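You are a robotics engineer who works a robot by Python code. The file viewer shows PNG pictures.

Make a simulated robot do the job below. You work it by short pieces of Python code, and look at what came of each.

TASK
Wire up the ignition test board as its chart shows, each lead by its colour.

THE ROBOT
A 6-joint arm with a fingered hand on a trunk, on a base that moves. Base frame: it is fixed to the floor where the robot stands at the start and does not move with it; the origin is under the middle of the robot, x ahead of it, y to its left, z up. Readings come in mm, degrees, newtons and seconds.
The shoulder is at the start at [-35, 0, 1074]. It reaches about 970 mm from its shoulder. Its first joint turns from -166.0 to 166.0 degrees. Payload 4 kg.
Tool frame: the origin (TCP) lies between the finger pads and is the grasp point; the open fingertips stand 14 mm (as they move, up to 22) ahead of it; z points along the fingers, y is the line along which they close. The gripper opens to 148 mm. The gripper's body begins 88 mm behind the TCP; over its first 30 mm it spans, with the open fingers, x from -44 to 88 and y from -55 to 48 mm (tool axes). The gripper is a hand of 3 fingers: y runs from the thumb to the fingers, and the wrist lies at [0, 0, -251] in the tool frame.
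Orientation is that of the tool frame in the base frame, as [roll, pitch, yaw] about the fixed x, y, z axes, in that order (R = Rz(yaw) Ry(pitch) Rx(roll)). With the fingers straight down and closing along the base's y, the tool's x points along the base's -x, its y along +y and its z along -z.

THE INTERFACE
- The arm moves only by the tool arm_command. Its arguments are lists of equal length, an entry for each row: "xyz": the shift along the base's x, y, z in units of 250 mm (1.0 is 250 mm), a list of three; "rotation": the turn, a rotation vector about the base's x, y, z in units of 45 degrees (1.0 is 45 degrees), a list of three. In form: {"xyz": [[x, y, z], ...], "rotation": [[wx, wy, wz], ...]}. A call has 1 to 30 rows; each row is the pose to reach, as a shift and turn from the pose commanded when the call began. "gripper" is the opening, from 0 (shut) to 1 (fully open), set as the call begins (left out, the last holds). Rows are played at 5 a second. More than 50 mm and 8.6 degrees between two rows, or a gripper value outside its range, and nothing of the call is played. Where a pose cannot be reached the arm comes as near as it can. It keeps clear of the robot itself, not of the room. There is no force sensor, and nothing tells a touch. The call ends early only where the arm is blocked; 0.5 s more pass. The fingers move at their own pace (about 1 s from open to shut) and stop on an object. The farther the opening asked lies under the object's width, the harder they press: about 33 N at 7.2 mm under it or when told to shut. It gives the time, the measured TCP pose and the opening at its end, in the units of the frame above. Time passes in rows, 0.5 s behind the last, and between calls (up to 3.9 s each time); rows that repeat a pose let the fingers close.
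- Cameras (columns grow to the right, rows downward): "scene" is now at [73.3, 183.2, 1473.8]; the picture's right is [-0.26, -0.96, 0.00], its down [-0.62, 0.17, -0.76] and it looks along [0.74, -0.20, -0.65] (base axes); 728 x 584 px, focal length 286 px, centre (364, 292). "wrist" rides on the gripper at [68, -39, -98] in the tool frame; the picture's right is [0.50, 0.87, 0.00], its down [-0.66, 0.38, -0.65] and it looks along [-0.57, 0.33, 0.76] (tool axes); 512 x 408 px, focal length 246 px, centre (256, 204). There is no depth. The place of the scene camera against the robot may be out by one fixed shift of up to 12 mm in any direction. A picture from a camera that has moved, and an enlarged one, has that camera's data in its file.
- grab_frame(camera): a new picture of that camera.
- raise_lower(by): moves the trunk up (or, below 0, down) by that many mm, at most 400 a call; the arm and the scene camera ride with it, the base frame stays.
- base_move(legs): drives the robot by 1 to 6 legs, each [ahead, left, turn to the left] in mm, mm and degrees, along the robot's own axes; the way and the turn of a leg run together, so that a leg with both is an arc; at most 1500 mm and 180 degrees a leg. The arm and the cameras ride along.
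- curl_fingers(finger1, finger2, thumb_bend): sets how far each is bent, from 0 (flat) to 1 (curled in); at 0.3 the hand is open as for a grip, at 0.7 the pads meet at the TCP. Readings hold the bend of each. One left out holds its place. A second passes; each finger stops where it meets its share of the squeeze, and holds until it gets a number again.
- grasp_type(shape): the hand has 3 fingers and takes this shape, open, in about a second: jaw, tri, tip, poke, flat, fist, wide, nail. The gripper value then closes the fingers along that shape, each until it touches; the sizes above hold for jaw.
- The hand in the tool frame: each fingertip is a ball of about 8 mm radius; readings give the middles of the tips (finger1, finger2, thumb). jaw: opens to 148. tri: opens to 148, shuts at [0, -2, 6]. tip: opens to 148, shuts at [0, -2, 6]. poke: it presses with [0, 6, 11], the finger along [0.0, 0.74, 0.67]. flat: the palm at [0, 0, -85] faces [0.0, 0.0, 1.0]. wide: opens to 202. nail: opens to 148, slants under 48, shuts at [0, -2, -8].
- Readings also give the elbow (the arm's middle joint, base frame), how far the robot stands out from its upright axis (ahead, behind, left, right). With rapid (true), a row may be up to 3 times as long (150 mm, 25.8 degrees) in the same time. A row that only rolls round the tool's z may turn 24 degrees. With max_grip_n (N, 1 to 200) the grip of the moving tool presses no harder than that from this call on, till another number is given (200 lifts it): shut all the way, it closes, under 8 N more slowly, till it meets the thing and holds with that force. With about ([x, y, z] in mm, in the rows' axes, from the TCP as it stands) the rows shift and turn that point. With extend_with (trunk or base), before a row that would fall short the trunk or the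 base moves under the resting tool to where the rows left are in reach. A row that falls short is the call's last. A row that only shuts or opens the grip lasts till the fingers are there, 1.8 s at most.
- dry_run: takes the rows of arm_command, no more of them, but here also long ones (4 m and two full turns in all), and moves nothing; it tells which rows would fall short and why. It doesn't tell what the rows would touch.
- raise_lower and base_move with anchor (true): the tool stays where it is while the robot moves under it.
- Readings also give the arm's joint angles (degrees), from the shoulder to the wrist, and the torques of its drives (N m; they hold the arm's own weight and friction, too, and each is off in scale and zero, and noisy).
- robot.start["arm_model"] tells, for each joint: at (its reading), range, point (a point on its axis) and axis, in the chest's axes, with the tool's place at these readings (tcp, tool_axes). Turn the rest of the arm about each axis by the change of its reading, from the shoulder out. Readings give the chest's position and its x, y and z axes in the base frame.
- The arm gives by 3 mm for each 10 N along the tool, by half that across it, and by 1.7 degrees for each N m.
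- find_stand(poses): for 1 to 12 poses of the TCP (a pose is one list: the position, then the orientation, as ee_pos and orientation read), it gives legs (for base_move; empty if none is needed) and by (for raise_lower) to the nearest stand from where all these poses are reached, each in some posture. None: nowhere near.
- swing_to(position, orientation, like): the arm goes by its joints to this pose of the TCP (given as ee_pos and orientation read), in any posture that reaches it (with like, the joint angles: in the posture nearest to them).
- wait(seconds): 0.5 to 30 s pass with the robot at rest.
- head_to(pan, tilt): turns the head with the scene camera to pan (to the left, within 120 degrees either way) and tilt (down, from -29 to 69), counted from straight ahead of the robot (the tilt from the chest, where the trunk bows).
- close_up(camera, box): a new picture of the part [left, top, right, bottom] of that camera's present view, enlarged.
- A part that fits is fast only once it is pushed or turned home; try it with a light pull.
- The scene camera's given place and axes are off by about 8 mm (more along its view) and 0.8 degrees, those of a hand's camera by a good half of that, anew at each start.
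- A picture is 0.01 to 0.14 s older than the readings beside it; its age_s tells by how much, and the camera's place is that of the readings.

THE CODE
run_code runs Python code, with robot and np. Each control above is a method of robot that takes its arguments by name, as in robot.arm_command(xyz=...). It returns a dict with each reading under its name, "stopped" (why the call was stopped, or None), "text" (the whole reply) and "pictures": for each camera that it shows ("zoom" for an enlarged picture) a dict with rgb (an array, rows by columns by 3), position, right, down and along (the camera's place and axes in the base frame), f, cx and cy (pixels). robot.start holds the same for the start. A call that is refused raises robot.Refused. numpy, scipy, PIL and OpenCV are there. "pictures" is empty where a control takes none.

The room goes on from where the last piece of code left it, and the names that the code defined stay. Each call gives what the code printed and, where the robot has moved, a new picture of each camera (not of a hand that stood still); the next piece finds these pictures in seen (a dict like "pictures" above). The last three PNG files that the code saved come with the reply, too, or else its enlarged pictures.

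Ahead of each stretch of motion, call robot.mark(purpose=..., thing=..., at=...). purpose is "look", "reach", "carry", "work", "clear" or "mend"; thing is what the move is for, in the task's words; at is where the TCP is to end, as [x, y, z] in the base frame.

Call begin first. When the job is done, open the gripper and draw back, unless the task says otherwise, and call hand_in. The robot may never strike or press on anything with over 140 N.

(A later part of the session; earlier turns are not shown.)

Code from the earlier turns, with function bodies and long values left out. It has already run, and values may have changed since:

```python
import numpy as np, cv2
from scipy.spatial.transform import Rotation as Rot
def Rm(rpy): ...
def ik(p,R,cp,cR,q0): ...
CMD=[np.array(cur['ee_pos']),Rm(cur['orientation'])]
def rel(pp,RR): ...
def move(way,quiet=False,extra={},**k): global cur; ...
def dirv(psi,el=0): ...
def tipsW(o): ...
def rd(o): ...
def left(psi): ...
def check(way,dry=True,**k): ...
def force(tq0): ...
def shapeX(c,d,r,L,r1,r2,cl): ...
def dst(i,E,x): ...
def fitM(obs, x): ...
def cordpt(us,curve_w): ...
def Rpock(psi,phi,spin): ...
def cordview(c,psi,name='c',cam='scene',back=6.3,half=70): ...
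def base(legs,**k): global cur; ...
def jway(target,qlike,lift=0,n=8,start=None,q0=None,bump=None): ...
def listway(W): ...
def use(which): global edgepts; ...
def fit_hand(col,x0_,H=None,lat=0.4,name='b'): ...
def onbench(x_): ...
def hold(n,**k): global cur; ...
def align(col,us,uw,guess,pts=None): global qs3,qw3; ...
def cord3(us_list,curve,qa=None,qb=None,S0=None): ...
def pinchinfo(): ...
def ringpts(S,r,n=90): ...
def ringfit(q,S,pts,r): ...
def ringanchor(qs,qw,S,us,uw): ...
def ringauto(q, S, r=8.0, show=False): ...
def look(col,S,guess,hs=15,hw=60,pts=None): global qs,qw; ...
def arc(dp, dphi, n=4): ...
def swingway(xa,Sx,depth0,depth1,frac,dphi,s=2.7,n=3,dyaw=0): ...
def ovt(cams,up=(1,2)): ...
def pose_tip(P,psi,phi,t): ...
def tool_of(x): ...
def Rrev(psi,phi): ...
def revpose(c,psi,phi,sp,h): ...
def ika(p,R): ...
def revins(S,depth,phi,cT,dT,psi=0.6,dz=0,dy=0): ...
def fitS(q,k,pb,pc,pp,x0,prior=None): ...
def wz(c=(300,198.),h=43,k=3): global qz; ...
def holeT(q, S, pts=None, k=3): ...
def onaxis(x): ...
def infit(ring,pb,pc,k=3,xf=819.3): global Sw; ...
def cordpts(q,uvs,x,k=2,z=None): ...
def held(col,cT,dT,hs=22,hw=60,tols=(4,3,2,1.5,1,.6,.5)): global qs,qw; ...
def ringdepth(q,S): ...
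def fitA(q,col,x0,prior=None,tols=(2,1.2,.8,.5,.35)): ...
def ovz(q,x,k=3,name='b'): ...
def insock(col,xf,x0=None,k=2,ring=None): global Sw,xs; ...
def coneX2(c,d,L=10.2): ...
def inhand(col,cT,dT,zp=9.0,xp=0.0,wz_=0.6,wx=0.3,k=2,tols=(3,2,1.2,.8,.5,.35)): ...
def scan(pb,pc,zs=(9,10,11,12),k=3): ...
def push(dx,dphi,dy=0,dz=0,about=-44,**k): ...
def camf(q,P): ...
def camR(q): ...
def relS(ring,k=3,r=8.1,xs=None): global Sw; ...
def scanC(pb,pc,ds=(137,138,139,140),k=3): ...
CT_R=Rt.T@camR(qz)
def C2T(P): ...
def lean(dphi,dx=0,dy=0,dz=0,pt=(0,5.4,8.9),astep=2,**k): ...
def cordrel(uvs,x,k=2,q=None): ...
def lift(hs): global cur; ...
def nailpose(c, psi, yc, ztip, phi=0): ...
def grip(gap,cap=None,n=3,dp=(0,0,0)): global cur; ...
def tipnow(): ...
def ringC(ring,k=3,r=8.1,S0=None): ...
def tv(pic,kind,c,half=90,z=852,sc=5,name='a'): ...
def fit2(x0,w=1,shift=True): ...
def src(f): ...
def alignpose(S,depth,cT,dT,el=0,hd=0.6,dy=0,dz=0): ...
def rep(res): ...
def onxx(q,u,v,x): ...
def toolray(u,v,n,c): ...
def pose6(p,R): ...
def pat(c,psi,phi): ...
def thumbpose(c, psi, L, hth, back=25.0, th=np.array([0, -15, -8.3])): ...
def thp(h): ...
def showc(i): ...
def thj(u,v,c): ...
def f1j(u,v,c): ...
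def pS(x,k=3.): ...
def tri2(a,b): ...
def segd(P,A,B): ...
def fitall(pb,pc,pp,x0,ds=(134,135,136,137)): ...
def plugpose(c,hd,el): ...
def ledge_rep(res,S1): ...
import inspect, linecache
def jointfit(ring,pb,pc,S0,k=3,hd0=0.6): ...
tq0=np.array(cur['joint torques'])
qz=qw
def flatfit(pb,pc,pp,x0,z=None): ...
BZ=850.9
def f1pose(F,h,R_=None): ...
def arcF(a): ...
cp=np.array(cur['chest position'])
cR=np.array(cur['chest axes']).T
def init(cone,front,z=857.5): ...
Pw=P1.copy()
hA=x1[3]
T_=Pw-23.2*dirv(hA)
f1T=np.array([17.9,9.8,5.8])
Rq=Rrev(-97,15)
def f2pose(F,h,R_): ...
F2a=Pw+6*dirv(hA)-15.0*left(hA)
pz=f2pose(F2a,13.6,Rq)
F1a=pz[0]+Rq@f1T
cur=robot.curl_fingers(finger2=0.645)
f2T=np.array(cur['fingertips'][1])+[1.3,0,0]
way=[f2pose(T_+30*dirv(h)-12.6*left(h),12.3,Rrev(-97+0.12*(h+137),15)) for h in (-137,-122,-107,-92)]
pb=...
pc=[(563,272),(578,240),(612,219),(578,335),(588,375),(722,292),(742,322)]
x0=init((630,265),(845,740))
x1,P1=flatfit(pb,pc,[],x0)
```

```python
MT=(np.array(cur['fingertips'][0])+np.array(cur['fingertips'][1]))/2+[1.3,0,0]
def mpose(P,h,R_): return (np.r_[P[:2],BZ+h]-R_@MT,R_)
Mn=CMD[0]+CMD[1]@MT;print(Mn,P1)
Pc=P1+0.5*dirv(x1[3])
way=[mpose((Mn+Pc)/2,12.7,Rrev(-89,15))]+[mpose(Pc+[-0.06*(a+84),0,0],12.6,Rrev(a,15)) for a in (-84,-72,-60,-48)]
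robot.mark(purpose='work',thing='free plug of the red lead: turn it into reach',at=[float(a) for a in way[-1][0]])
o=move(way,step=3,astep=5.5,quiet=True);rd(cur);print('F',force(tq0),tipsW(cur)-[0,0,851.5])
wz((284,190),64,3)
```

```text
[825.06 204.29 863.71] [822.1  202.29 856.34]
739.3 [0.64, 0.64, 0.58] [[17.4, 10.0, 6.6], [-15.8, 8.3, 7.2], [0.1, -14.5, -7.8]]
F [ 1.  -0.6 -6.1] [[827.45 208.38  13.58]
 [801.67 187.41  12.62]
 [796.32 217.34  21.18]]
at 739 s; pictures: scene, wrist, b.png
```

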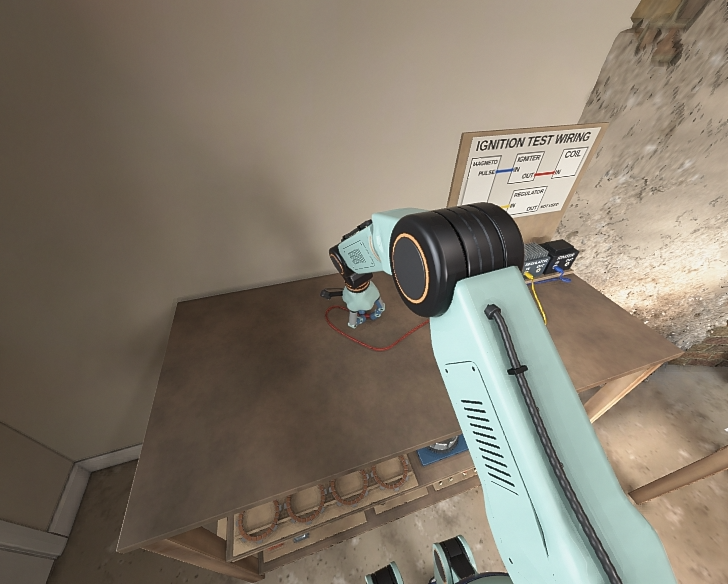

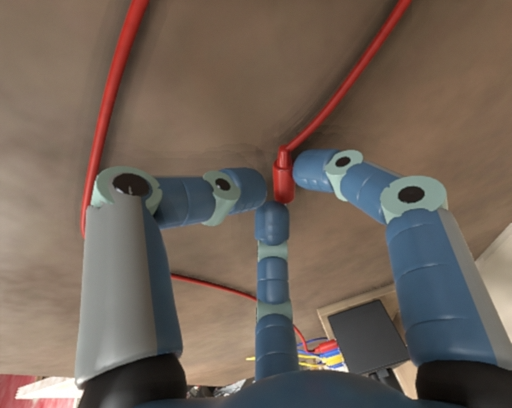

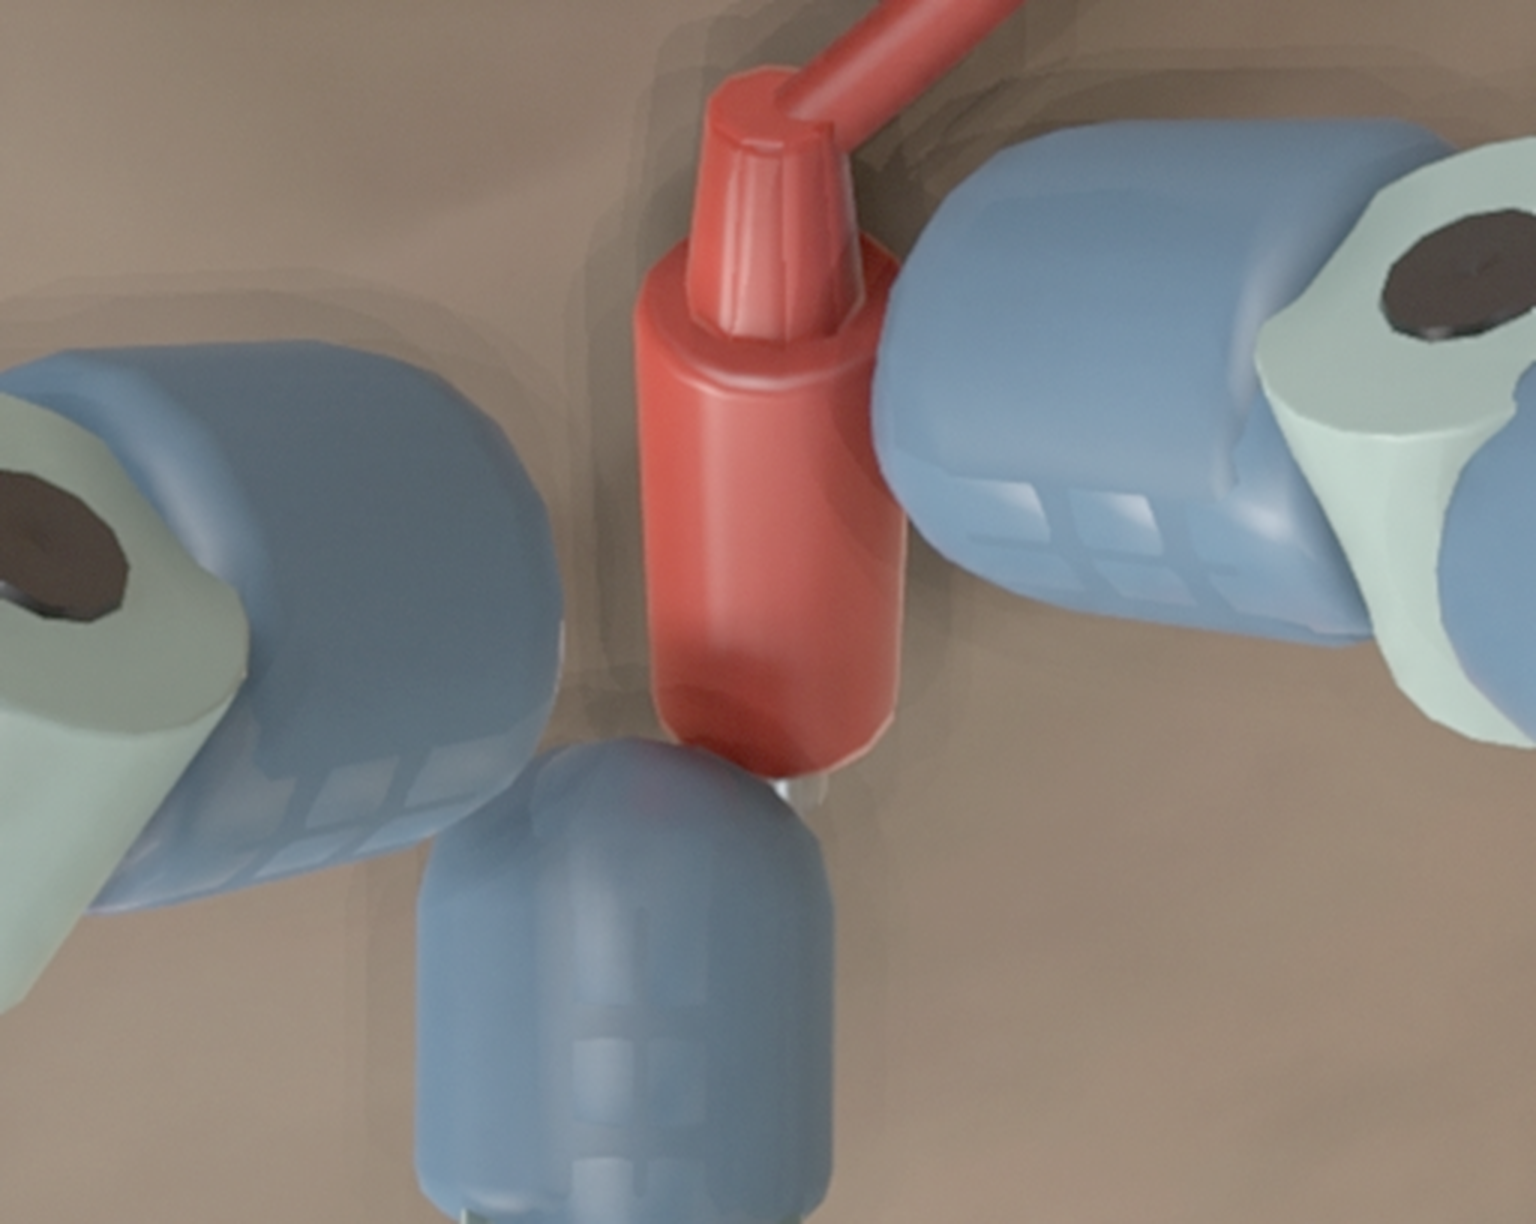

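```python
pb=[(685,240),(652,268),(636,315),(640,430),(646,570),(652,700),(663,735),(780,779),(820,773),(865,752),(893,716),(901,630),(906,530),(895,260),(870,237)]
pc=[(709,100),(730,76),(772,65),(702,150),(694,210),(852,175),(858,220)]
x0=init((770,108),(775,700))
res=fitall(pb,pc,[],x0,ds=())
x1,P1=flatfit(pb,pc,[],x0)
for i in range(3):
    Fn=CMD[0]+CMD[1]@(np.array(cur['fingertips'][i])+[1.3,0,0]);print(i,'station',((Fn-P1)@dirv(x1[3])).round(1),'lat',((Fn-P1)@left(x1[3])).round(1),'dz',(Fn[2]-P1[2]).round(1))
Pw=P1.copy();ps=x1[3];R=Rrev(ps,30)
q,e=ik(thp(13),R,cp,cR,np.array([0,55,0,45,-35,70,115.]));print(q.round(0),e)
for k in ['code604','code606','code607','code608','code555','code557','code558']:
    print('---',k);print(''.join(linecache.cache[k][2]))
```

```text
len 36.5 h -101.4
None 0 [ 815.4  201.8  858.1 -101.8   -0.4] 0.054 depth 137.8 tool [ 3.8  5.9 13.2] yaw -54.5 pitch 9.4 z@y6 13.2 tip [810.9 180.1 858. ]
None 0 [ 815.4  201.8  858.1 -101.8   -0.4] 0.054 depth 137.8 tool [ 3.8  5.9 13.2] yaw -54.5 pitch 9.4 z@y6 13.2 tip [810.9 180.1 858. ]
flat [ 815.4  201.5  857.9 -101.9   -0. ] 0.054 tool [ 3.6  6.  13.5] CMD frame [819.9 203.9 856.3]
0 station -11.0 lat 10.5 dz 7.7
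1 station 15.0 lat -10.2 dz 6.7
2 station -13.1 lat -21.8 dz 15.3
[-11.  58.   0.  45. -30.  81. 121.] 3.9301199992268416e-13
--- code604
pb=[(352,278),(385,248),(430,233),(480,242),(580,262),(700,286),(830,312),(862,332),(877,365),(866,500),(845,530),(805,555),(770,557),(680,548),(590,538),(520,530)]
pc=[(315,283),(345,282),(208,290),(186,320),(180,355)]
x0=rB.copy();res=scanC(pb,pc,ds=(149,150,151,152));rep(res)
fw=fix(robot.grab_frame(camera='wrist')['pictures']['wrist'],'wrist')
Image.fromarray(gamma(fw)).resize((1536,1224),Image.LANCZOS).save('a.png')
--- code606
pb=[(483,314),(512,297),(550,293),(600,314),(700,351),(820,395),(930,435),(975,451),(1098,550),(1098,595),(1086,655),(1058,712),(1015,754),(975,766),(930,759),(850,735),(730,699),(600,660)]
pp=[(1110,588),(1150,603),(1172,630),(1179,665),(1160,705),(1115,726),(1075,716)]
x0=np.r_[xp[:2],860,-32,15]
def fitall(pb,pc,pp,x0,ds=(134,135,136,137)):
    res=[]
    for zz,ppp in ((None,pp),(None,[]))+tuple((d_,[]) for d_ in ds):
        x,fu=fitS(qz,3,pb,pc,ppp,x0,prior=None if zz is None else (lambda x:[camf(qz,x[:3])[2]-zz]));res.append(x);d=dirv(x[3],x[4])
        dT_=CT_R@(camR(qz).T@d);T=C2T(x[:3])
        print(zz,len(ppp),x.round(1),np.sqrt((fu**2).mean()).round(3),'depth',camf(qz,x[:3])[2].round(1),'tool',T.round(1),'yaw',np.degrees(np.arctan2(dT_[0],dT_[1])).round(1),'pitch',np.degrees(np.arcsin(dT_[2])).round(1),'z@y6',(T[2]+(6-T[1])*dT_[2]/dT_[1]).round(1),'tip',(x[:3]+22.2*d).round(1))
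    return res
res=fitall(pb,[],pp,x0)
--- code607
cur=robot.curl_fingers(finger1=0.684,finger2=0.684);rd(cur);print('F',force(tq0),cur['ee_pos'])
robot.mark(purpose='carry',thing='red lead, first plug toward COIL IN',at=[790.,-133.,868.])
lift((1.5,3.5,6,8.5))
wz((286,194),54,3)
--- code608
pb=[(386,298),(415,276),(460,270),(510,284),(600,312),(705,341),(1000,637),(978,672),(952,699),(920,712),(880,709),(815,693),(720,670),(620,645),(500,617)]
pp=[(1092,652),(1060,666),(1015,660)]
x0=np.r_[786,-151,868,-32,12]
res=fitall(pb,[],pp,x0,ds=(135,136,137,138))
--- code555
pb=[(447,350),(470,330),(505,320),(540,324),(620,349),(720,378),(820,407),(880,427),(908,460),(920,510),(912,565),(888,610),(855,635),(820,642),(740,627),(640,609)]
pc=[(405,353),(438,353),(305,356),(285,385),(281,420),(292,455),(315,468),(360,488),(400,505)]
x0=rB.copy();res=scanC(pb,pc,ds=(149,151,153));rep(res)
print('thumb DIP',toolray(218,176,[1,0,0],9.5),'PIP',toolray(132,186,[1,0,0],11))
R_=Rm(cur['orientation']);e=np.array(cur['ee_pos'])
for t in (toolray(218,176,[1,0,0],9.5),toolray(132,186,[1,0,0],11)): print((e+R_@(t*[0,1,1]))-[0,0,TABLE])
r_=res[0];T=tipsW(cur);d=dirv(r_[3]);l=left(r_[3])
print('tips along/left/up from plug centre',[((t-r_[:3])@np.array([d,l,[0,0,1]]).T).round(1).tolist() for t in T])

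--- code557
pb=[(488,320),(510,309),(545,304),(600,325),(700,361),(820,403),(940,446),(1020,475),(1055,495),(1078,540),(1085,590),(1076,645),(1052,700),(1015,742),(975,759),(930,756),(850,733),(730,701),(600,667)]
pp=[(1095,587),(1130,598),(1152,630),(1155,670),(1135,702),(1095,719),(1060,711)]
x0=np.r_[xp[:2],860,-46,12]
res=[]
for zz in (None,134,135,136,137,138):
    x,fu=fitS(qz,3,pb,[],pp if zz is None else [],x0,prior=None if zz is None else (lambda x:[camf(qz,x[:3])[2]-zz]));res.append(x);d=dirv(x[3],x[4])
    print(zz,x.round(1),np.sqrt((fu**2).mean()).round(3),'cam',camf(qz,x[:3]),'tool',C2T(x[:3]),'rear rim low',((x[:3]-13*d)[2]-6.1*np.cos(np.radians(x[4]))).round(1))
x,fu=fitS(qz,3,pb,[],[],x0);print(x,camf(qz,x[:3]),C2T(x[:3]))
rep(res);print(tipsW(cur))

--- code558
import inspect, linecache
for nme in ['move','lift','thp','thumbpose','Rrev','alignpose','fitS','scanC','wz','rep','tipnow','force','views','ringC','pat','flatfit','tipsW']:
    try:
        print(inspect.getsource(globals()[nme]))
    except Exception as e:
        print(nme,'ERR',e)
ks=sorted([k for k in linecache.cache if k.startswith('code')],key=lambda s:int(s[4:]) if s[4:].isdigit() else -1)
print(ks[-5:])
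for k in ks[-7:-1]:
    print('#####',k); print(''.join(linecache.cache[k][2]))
at 739 s; pictures: none, as the robot has not moved
```

```python
th=np.array([1.4,-14.5,-8.0])
MT=(np.array(cur['fingertips'][0])+np.array(cur['fingertips'][1]))/2+[1.3,0,0]
Mn=CMD[0]+CMD[1]@MT;pf=thp(19.5);Mf=pf+R@MT;print(Mn,Mf)
way=[mpose(Mn,15.0,Rrev(-57,16)),mpose((Mn+Mf)/2,19.5,Rrev(-78,22)),(pf,R)]
check(way,step=4,astep=6.5)
robot.mark(purpose='reach',thing='free plug of the red lead',at=[float(a) for a in thp(13)])
o=move(way,step=4,astep=6.5,quiet=True);rd(cur);print(tipsW(cur)-[0,0,851.5]);tq0=np.array(cur['joint torques'])
wz((280,190),58,3)
```

```text
[819.63 201.9  863.5 ] [819.88 200.4  868.64]
10 rows; first 10 : every row is in reach
q min [-11.  40.  45. -30.  46.  69.   0.] max [ -5.  58.  77. -19.  82. 121.   0.] end [-11.  58.  45. -30.  82. 121.   0.] maxstep 8.350719788631267
741.8 [0.64, 0.64, 0.58] [[17.2, 9.4, 4.7], [-15.8, 8.3, 7.2], [0.1, -14.5, -7.8]]
[[832.11 196.74  19.16]
 [799.74 203.14  16.39]
 [820.84 226.59  18.01]]
at 742 s; pictures: scene, wrist, b.png
```

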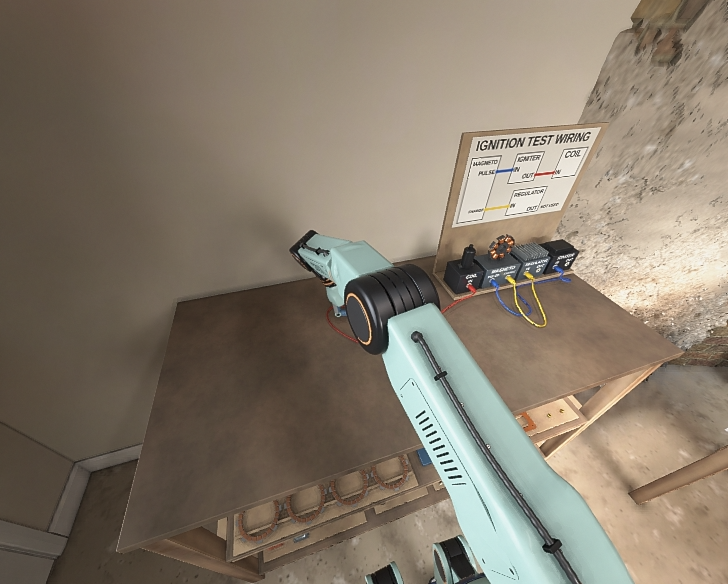

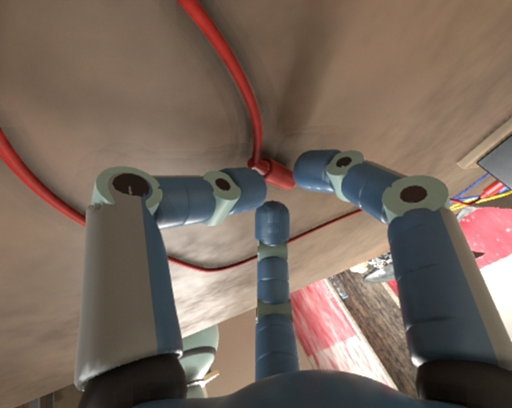

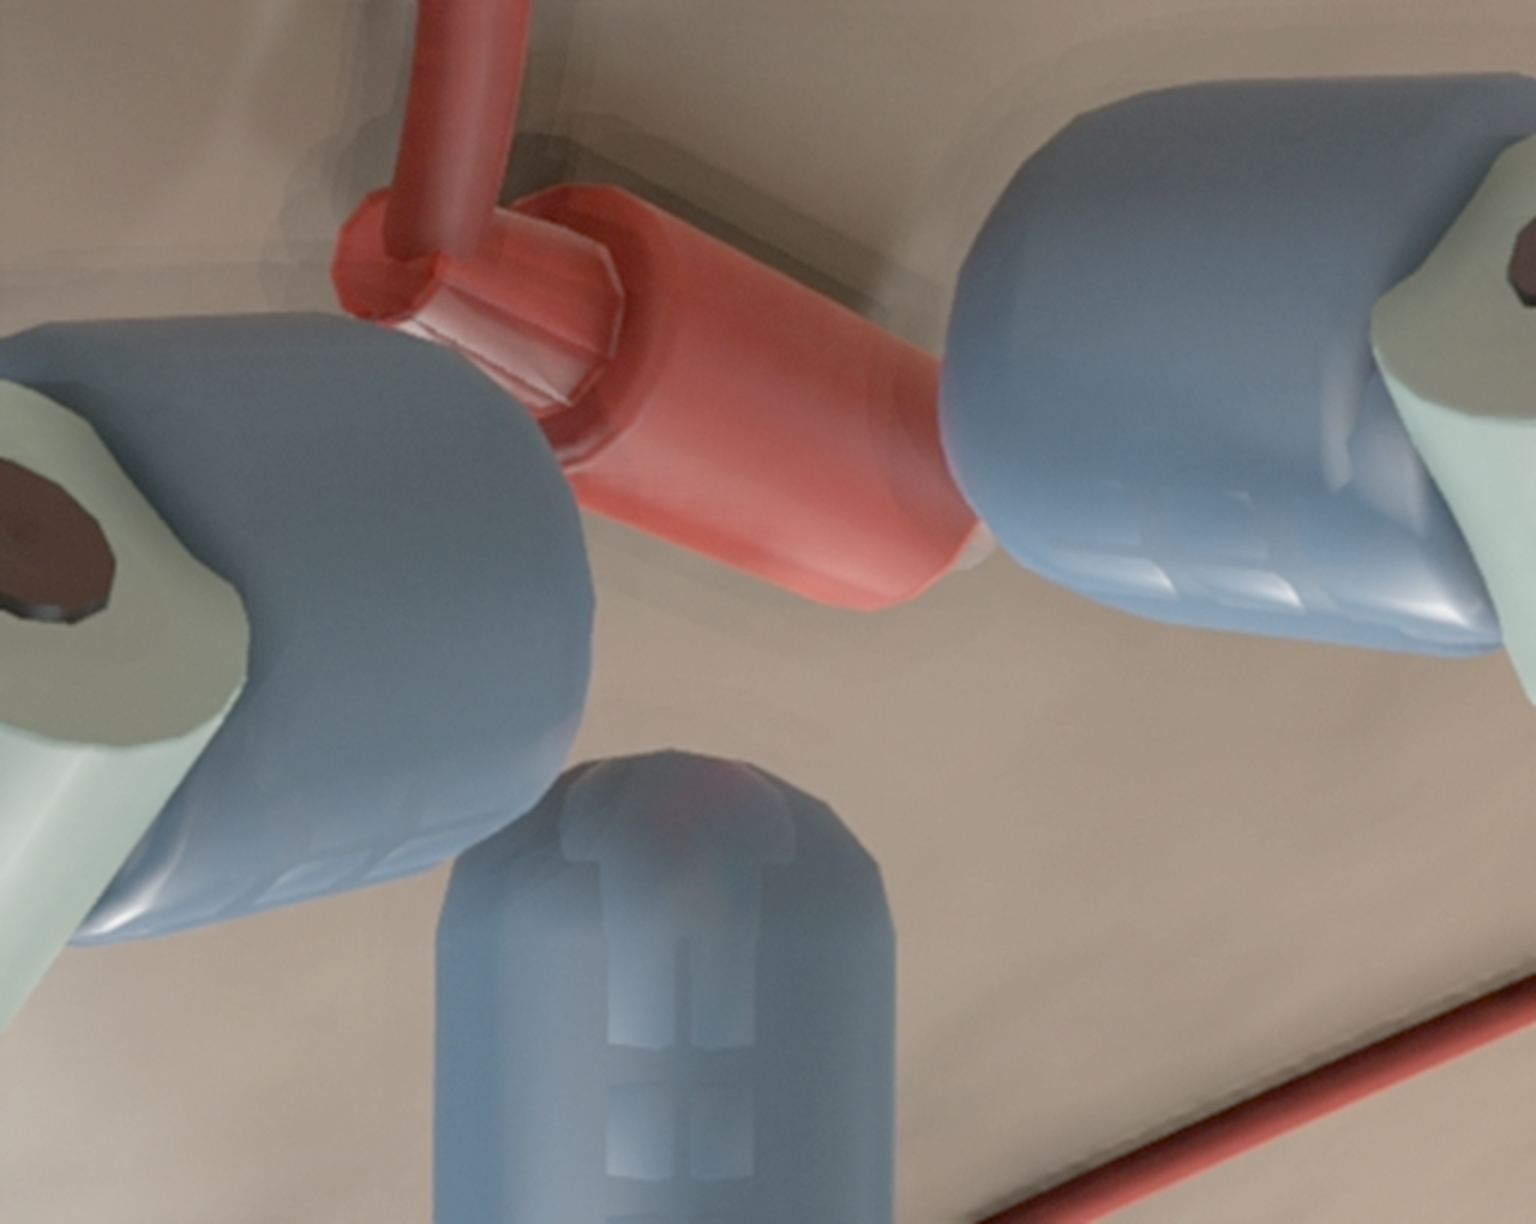

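```python
pb=[(512,205),(560,186),(600,183),(630,192),(720,240),(820,295),(925,352),(975,527),(950,565),(915,595),(870,610),(825,601),(740,569),(660,539),(590,511)]
pc=[(385,189),(360,203),(336,238),(332,275),(345,310),(530,213),(580,234),(470,363)]
x0=init((385,255),(880,490))
res=fitall(pb,pc,[],x0,ds=())
x1,P1=flatfit(pb,pc,[],x0)
for i in range(3):
    Fn=CMD[0]+CMD[1]@(np.array(cur['fingertips'][i])+[1.3,0,0]);print(i,'station',((Fn-P1)@dirv(x1[3])).round(1),'lat',((Fn-P1)@left(x1[3])).round(1),'dz',(Fn[2]-P1[2]).round(1))
```

```text
len 36.4 h -115.4
None 0 [ 817.4  201.2  856.8 -115.3    0.1] 0.236 depth 140.2 tool [ 3.1  1.6 17.7] yaw -15.6 pitch 28.8 z@y6 20.2 tip [807.9 181.2 856.9]
None 0 [ 817.4  201.2  856.8 -115.3    0.1] 0.236 depth 140.2 tool [ 3.1  1.6 17.7] yaw -15.6 pitch 28.8 z@y6 20.2 tip [807.9 181.2 856.9]
flat [ 817.5  201.3  856.9 -115.4    0. ] 0.232 tool [ 3.2  1.5 17.5] CMD frame [821.2 201.4 855.6]
0 station -3.2 lat 15.0 dz 15.1
1 station 4.8 lat -17.0 dz 12.3
2 station -25.4 lat -7.9 dz 13.9
at 742 s; pictures: none, as the robot has not moved
```

```python
x,fu=fitS(qz,3,pb,pc,[],x1);print(fu.round(1))
pc2=[p for p,f_ in zip(pc,fu[len(pb):]) if abs(f_)<0.45];x1,P1=flatfit(pb,pc2,[],x1)
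Pw=P1.copy();cp=np.array(cur['chest position']);cR=np.array(cur['chest axes']).T
for ps,ln in ((-115.4,30),(-115.4,28),(-112,30),(-109,30)):
    R=Rrev(ps,ln);q,e=ik(thp(13),R,cp,cR,np.array([0,55,0,45,-35,70,115.]));x,r=rel(np.array([thp(13)]),Rot.from_matrix([R]))
    print(ps,ln,q.round(0),round(e,2),robot.dry_run(xyz=x,rotation=r)['text'].split('\n')[0][:300])
print(robot.start['chest position'],robot.start['chest axes'],robot.start['trunk travel left (down, up)'])
```

```text
[ 0.2 -0.  -0.  -0.   0.   0.   0.  -0.1 -0.   0.1  0.1 -0.1  0.   0.1
  0.2 -0.3 -0.1  0.1  0.1  0.2  0.  -0.2 -1. ]
flat [ 817.8  201.7  857.2 -115.1   -0.2] 0.081 tool [ 3.4  1.3 17.1] CMD frame [821.5 201.8 855.9]
-115.4 30 [ -9.  72.   0.  17. -26.  99. 125.] 0.0 every row is in reach
-115.4 28 [ -9.  67.   0.  26. -24.  94. 126.] 0.0 every row is in reach
-112 30 [-10.  66.   0.  28. -27.  93. 125.] 0.0 every row is in reach
-109 30 [-10.  64.   0.  34. -28.  89. 124.] 0.0 every row is in reach
[-64.2, 0.6, 1078.2] [[0.9858, 0.0, -0.168], [0.0, 1.0, 0.0], [0.168, 0.0, 0.9858]] [-226.0, 91.0]
at 742 s; pictures: scene, wrist
```

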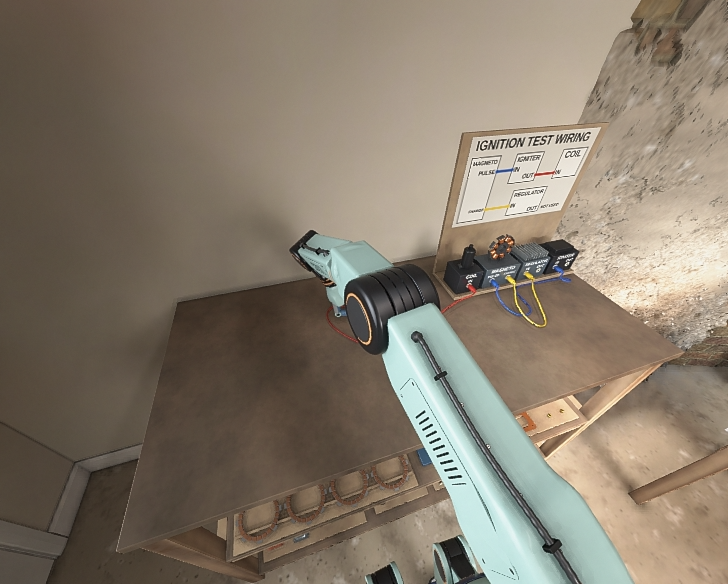

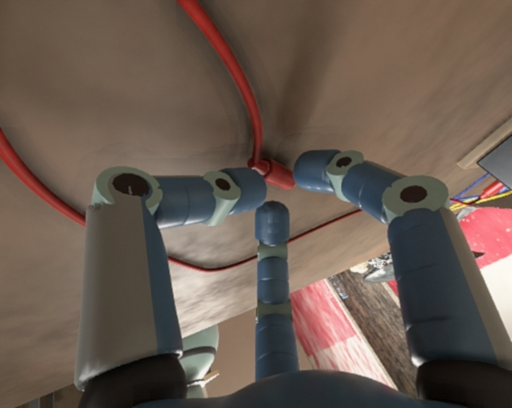

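```python
ps=-115.1;R=Rrev(-112.5,31)
check([(thp(19.5),R),(thp(13),R)],step=3,astep=3)
robot.mark(purpose='reach',thing='free plug of the red lead',at=[float(a) for a in thp(13)])
o=move([(thp(20),R),(thp(18.3),R)],step=3.5,astep=3.5,quiet=True);tq0=np.array(cur['joint torques']);print(tipsW(cur)[:,2]-851,CMD[0]-cur['ee_pos'],cur['joint angles'])
wz((280,190),58,3)
```

```text
7 rows; first 7 : every row is in reach
q min [-11.  59.  23. -29.  83. 122.   0.] max [-10.  69.  43. -27.  96. 124.   0.] end [-10.  69.  23. -27.  96. 124.   0.] maxstep 7.953019290042192
[19.54 16.78 17.92] [ 2.95  1.93 -0.96] [-9.9, 66.2, 0.0, 28.0, -27.4, 93.9, 125.3]
at 743 s; pictures: scene, wrist, b.png
```

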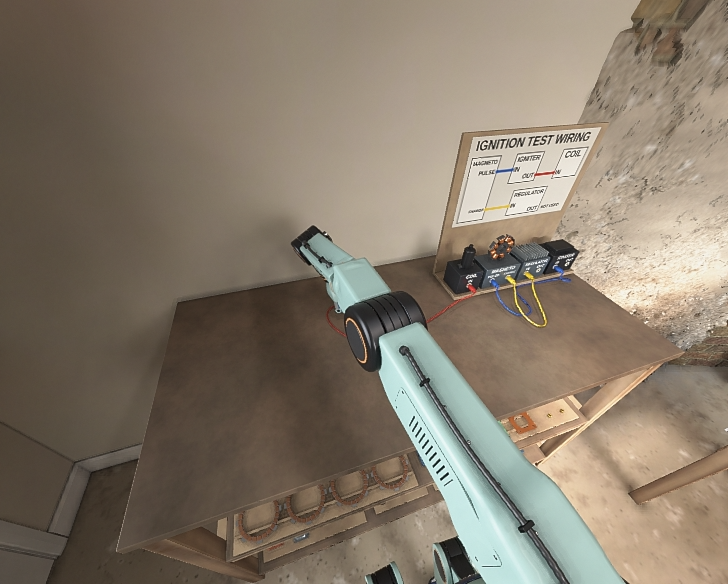

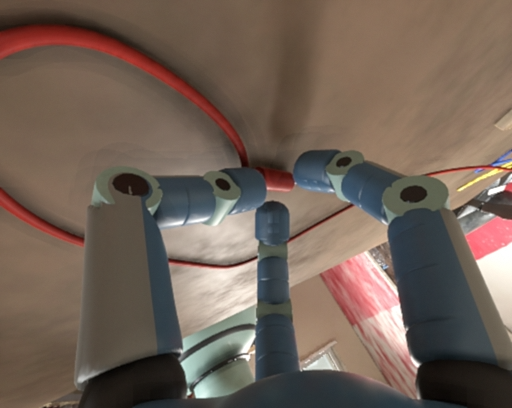

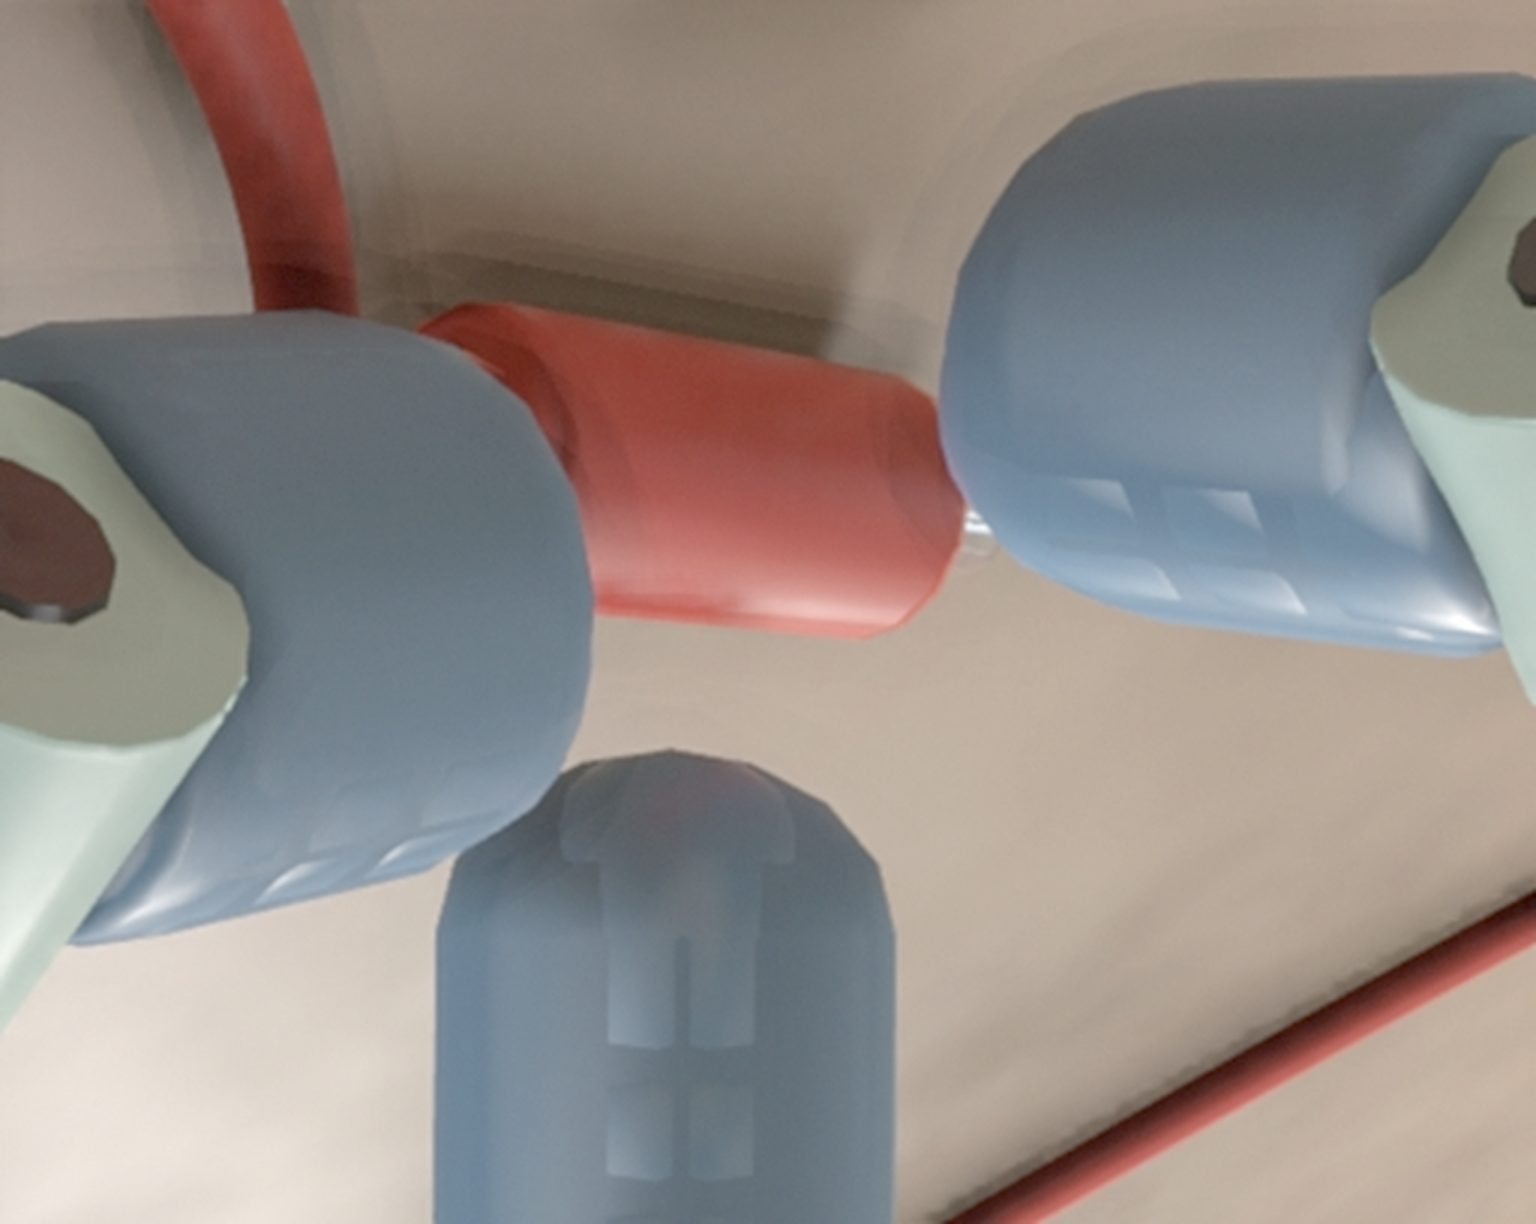

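```python
pb=[(428,323),(465,303),(510,304),(600,321),(700,339),(800,358),(900,377),(932,400),(963,530),(950,570),(925,610),(893,630),(860,639),(780,631),(690,622),(605,613)]
x0=x1.copy();x0[:3]=np.array(cur['ee_pos'])+Rm(cur['orientation'])@(CMD[1].T@(Pw-CMD[0]))
res=fitall(pb,[],[],x0,ds=())
x2,P2=flatfit(pb,[],[],x0)
for i in range(3):
    Fn=CMD[0]+CMD[1]@(np.array(cur['fingertips'][i])+[1.3,0,0]);print(i,'station',((Fn-P2)@dirv(x2[3])).round(1),'lat',((Fn-P2)@left(x2[3])).round(1),'dz',(Fn[2]-P2[2]).round(1))
```

```text
None 0 [ 816.4  199.2  856.9 -114.2    1.5] 0.039 depth 141.8 tool [-0.7  1.5 17. ] yaw -1.8 pitch 29.6 z@y6 19.6 tip [807.2 179.  857.5]
None 0 [ 816.4  199.2  856.9 -114.2    1.5] 0.039 depth 141.8 tool [-0.7  1.5 17. ] yaw -1.8 pitch 29.6 z@y6 19.6 tip [807.2 179.  857.5]
flat [ 817.2  199.8  857.6 -115.2    0.1] 0.057 tool [-0.1  1.1 16. ] CMD frame [820.6 200.8 855.6]
0 station 0.5 lat 18.7 dz 13.9
1 station 2.4 lat -14.3 dz 11.2
2 station -25.6 lat 0.3 dz 12.3
at 743 s; pictures: none, as the robot has not moved
```

```python
Pw=(P2*0.6+P1*0.4)-0.3*left(ps)+0.3*dirv(ps);print(Pw)
o=move([(thp(13.2),R)],step=1.3,quiet=True);print('F',force(tq0),tipsW(cur)[:,2]-851,cur['joint angles']);rd(cur)
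wz((280,194),54,3)
```

```text
[820.58 201.08 855.75]
F [-0.1 -0.2 -1.6] [13.27 10.45 12.77] [-9.8, 66.2, 0.0, 28.9, -27.4, 93.0, 125.7]
744.4 [0.64, 0.64, 0.57] [[17.2, 9.4, 4.7], [-15.8, 8.3, 7.2], [-0.5, -14.1, -8.9]]
at 744 s; pictures: scene, wrist, b.png
```

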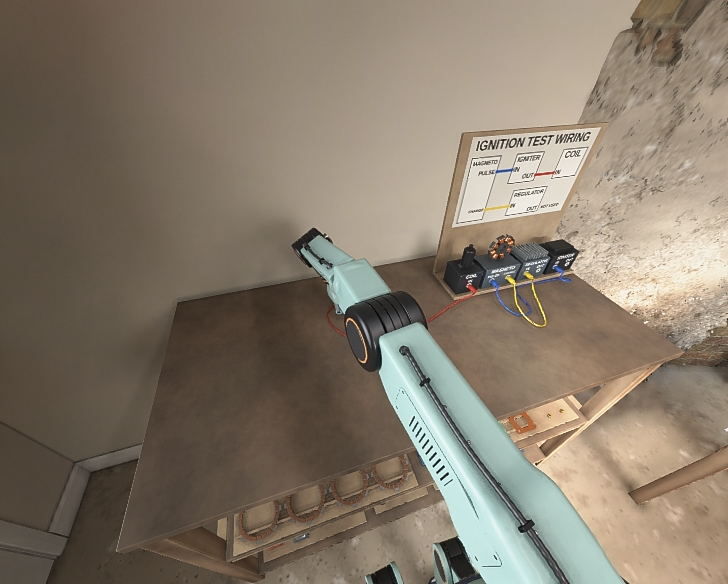

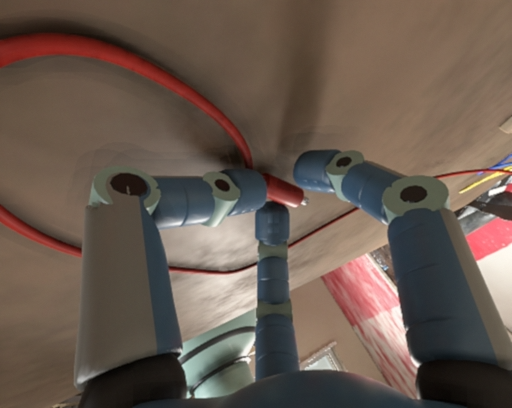

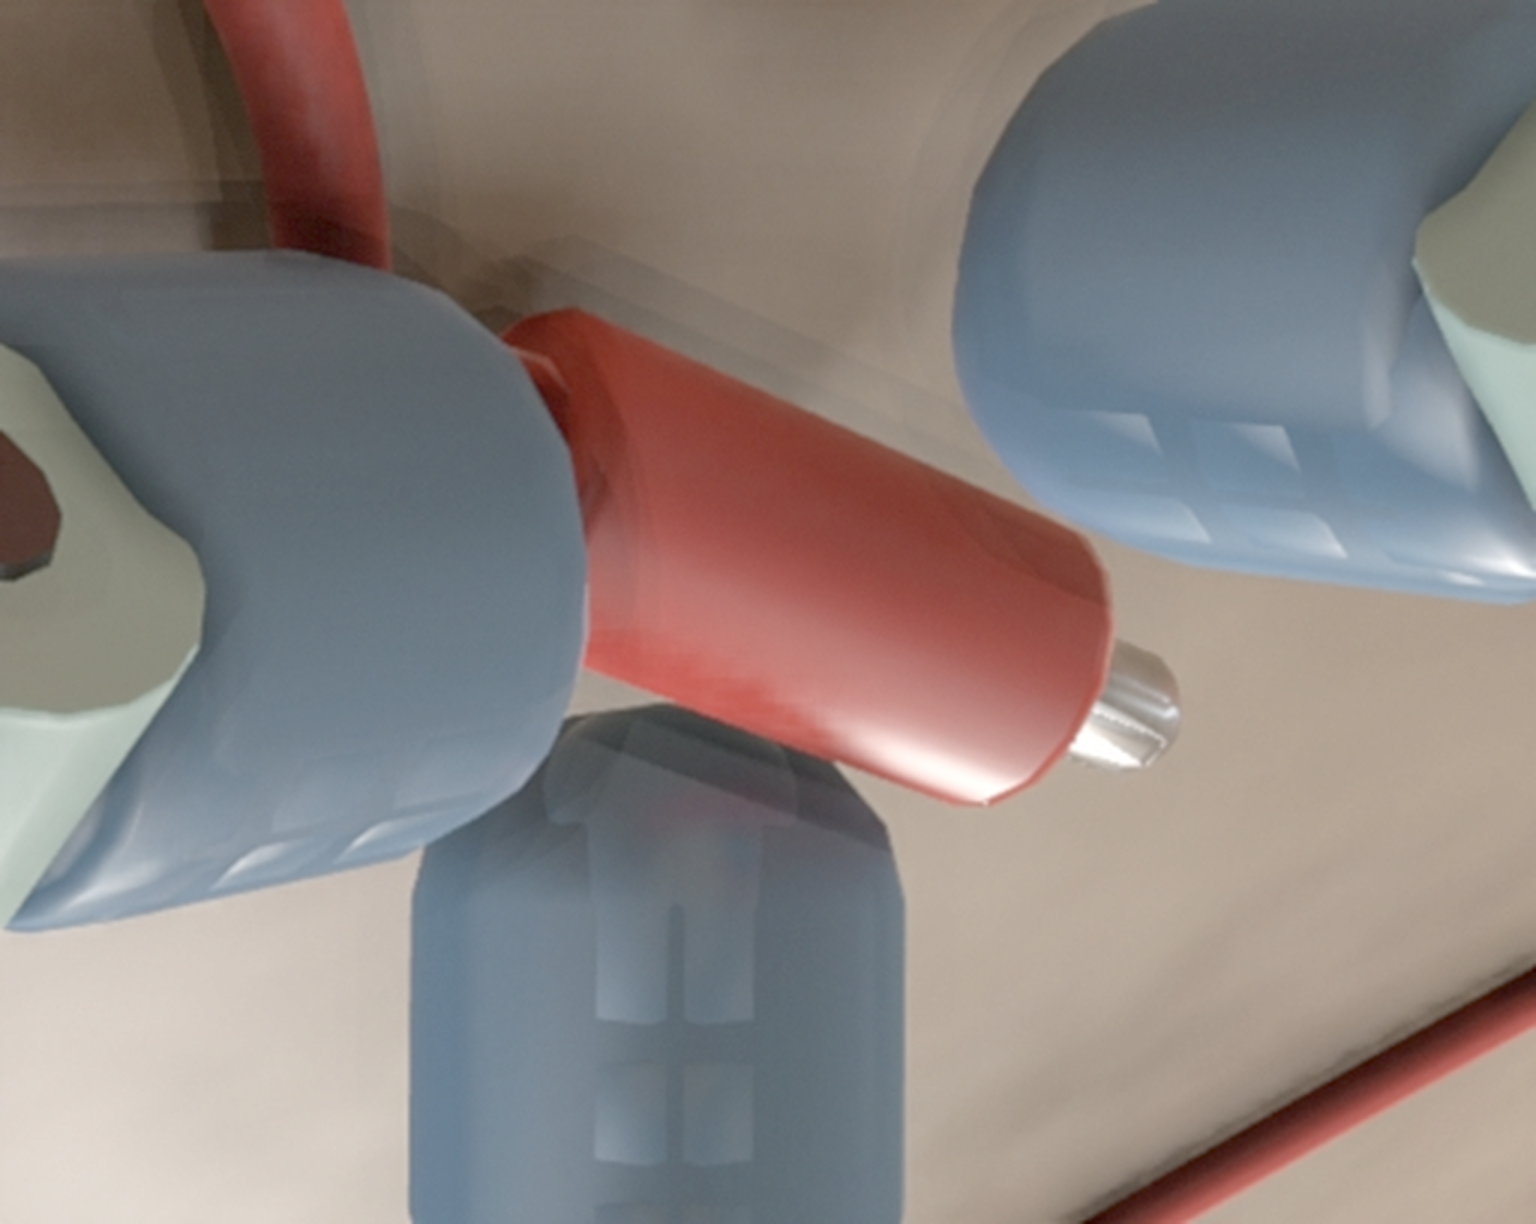

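```python
pb=[(508,331),(535,314),(575,308),(660,345),(760,388),(880,440),(1000,495),(1080,531),(1103,563),(1114,620),(1103,685),(1066,752),(1030,787),(985,806),(950,801),(850,767),(740,725),(620,679)]
pp=[(1125,643),(1160,655),(1178,690),(1180,725),(1162,756),(1130,771),(1090,768)]
res=fitall(pb,[],pp,np.r_[x2[:2],860,-115,15],ds=(135,136,137,138))
for r_ in res[:2]:
  T=C2T(r_[:3]);dT_=CT_R@(camR(qz).T@dirv(r_[3],r_[4]))
  for i in range(3):
    v=np.array(cur['fingertips'][i])+[1.3,0,0]-T;s_=v@dT_;print(i,s_.round(1),(v-s_*dT_).round(1))
```

```text
None 7 [ 818.6  199.8  860.7 -116.9   17.6] 0.223 depth 134.1 tool [1.  4.4 6.8] yaw -4.2 pitch 13.4 z@y6 7.2 tip [809.  180.9 867.4]
None 0 [ 817.8  199.2  860.2 -116.6   18.5] 0.029 depth 135.3 tool [0.4 4.8 7.7] yaw -3.8 pitch 12.4 z@y6 8.0 tip [808.4 180.3 867.2]
135 0 [ 818.   199.3  860.3 -116.7   18.2] 0.029 depth 135.0 tool [0.5 4.7 7.5] yaw -3.9 pitch 12.7 z@y6 7.8 tip [808.5 180.5 867.2]
136 0 [ 817.2  198.8  859.8 -116.    19.5] 0.035 depth 136.0 tool [0.1 5.1 8.3] yaw -3.2 pitch 11.5 z@y6 8.5 tip [808.1 180.  867.2]
137 0 [ 816.5  198.3  859.3 -115.3   20.9] 0.057 depth 137.0 tool [-0.4  5.5  9.1] yaw -2.5 pitch 10.1 z@y6 9.2 tip [807.7 179.5 867.2]
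138 0 [ 815.8  197.8  858.8 -114.5   22.4] 0.082 depth 138.0 tool [-0.9  5.9  9.9] yaw -1.7 pitch 8.7 z@y6 9.9 tip [807.3 179.1 867.3]
0 3.2 [17.8  2.  -2.8]
1 5.0 [-15.1  -0.9  -0.7]
2 -21.5 [ -1.7   2.4 -10.7]
0 2.6 [18.2  2.  -3.6]
1 4.2 [-14.6  -0.6  -1.4]
2 -22.1 [ -1.    2.6 -11.9]
at 744 s; pictures: none, as the robot has not moved
```

```python
cur=robot.curl_fingers(finger1=0.684,finger2=0.684);rd(cur);print('F',force(tq0),cur['ee_pos'])
robot.mark(purpose='carry',thing='red lead, second plug toward IGNITER OUT',at=[790.,-530.,868.])
lift((1.5,3.5,6,8.5))
wz((286,194),54,3)
```

```text
745.6 [0.67, 0.68, 0.57] [[12.2, 4.6, 5.6], [-10.9, 5.0, 6.4], [-0.5, -14.1, -8.9]]
F [ 0.5  1.  -3. ] [819.9, 206.6, 865.2]
746.8 [0.67, 0.66, 0.57] [[9.4, 7.6, 6.0], [-12.8, 8.2, 7.7], [-0.6, -14.3, -7.9]]
[820.5, 206.8, 871.5] F [-0.1 -0.3 -0.2]
[[825.49 194.32  20.69]
 [804.46 201.57  19.5 ]
 [826.22 222.1   21.31]]
at 747 s; pictures: scene, wrist, b.png
```

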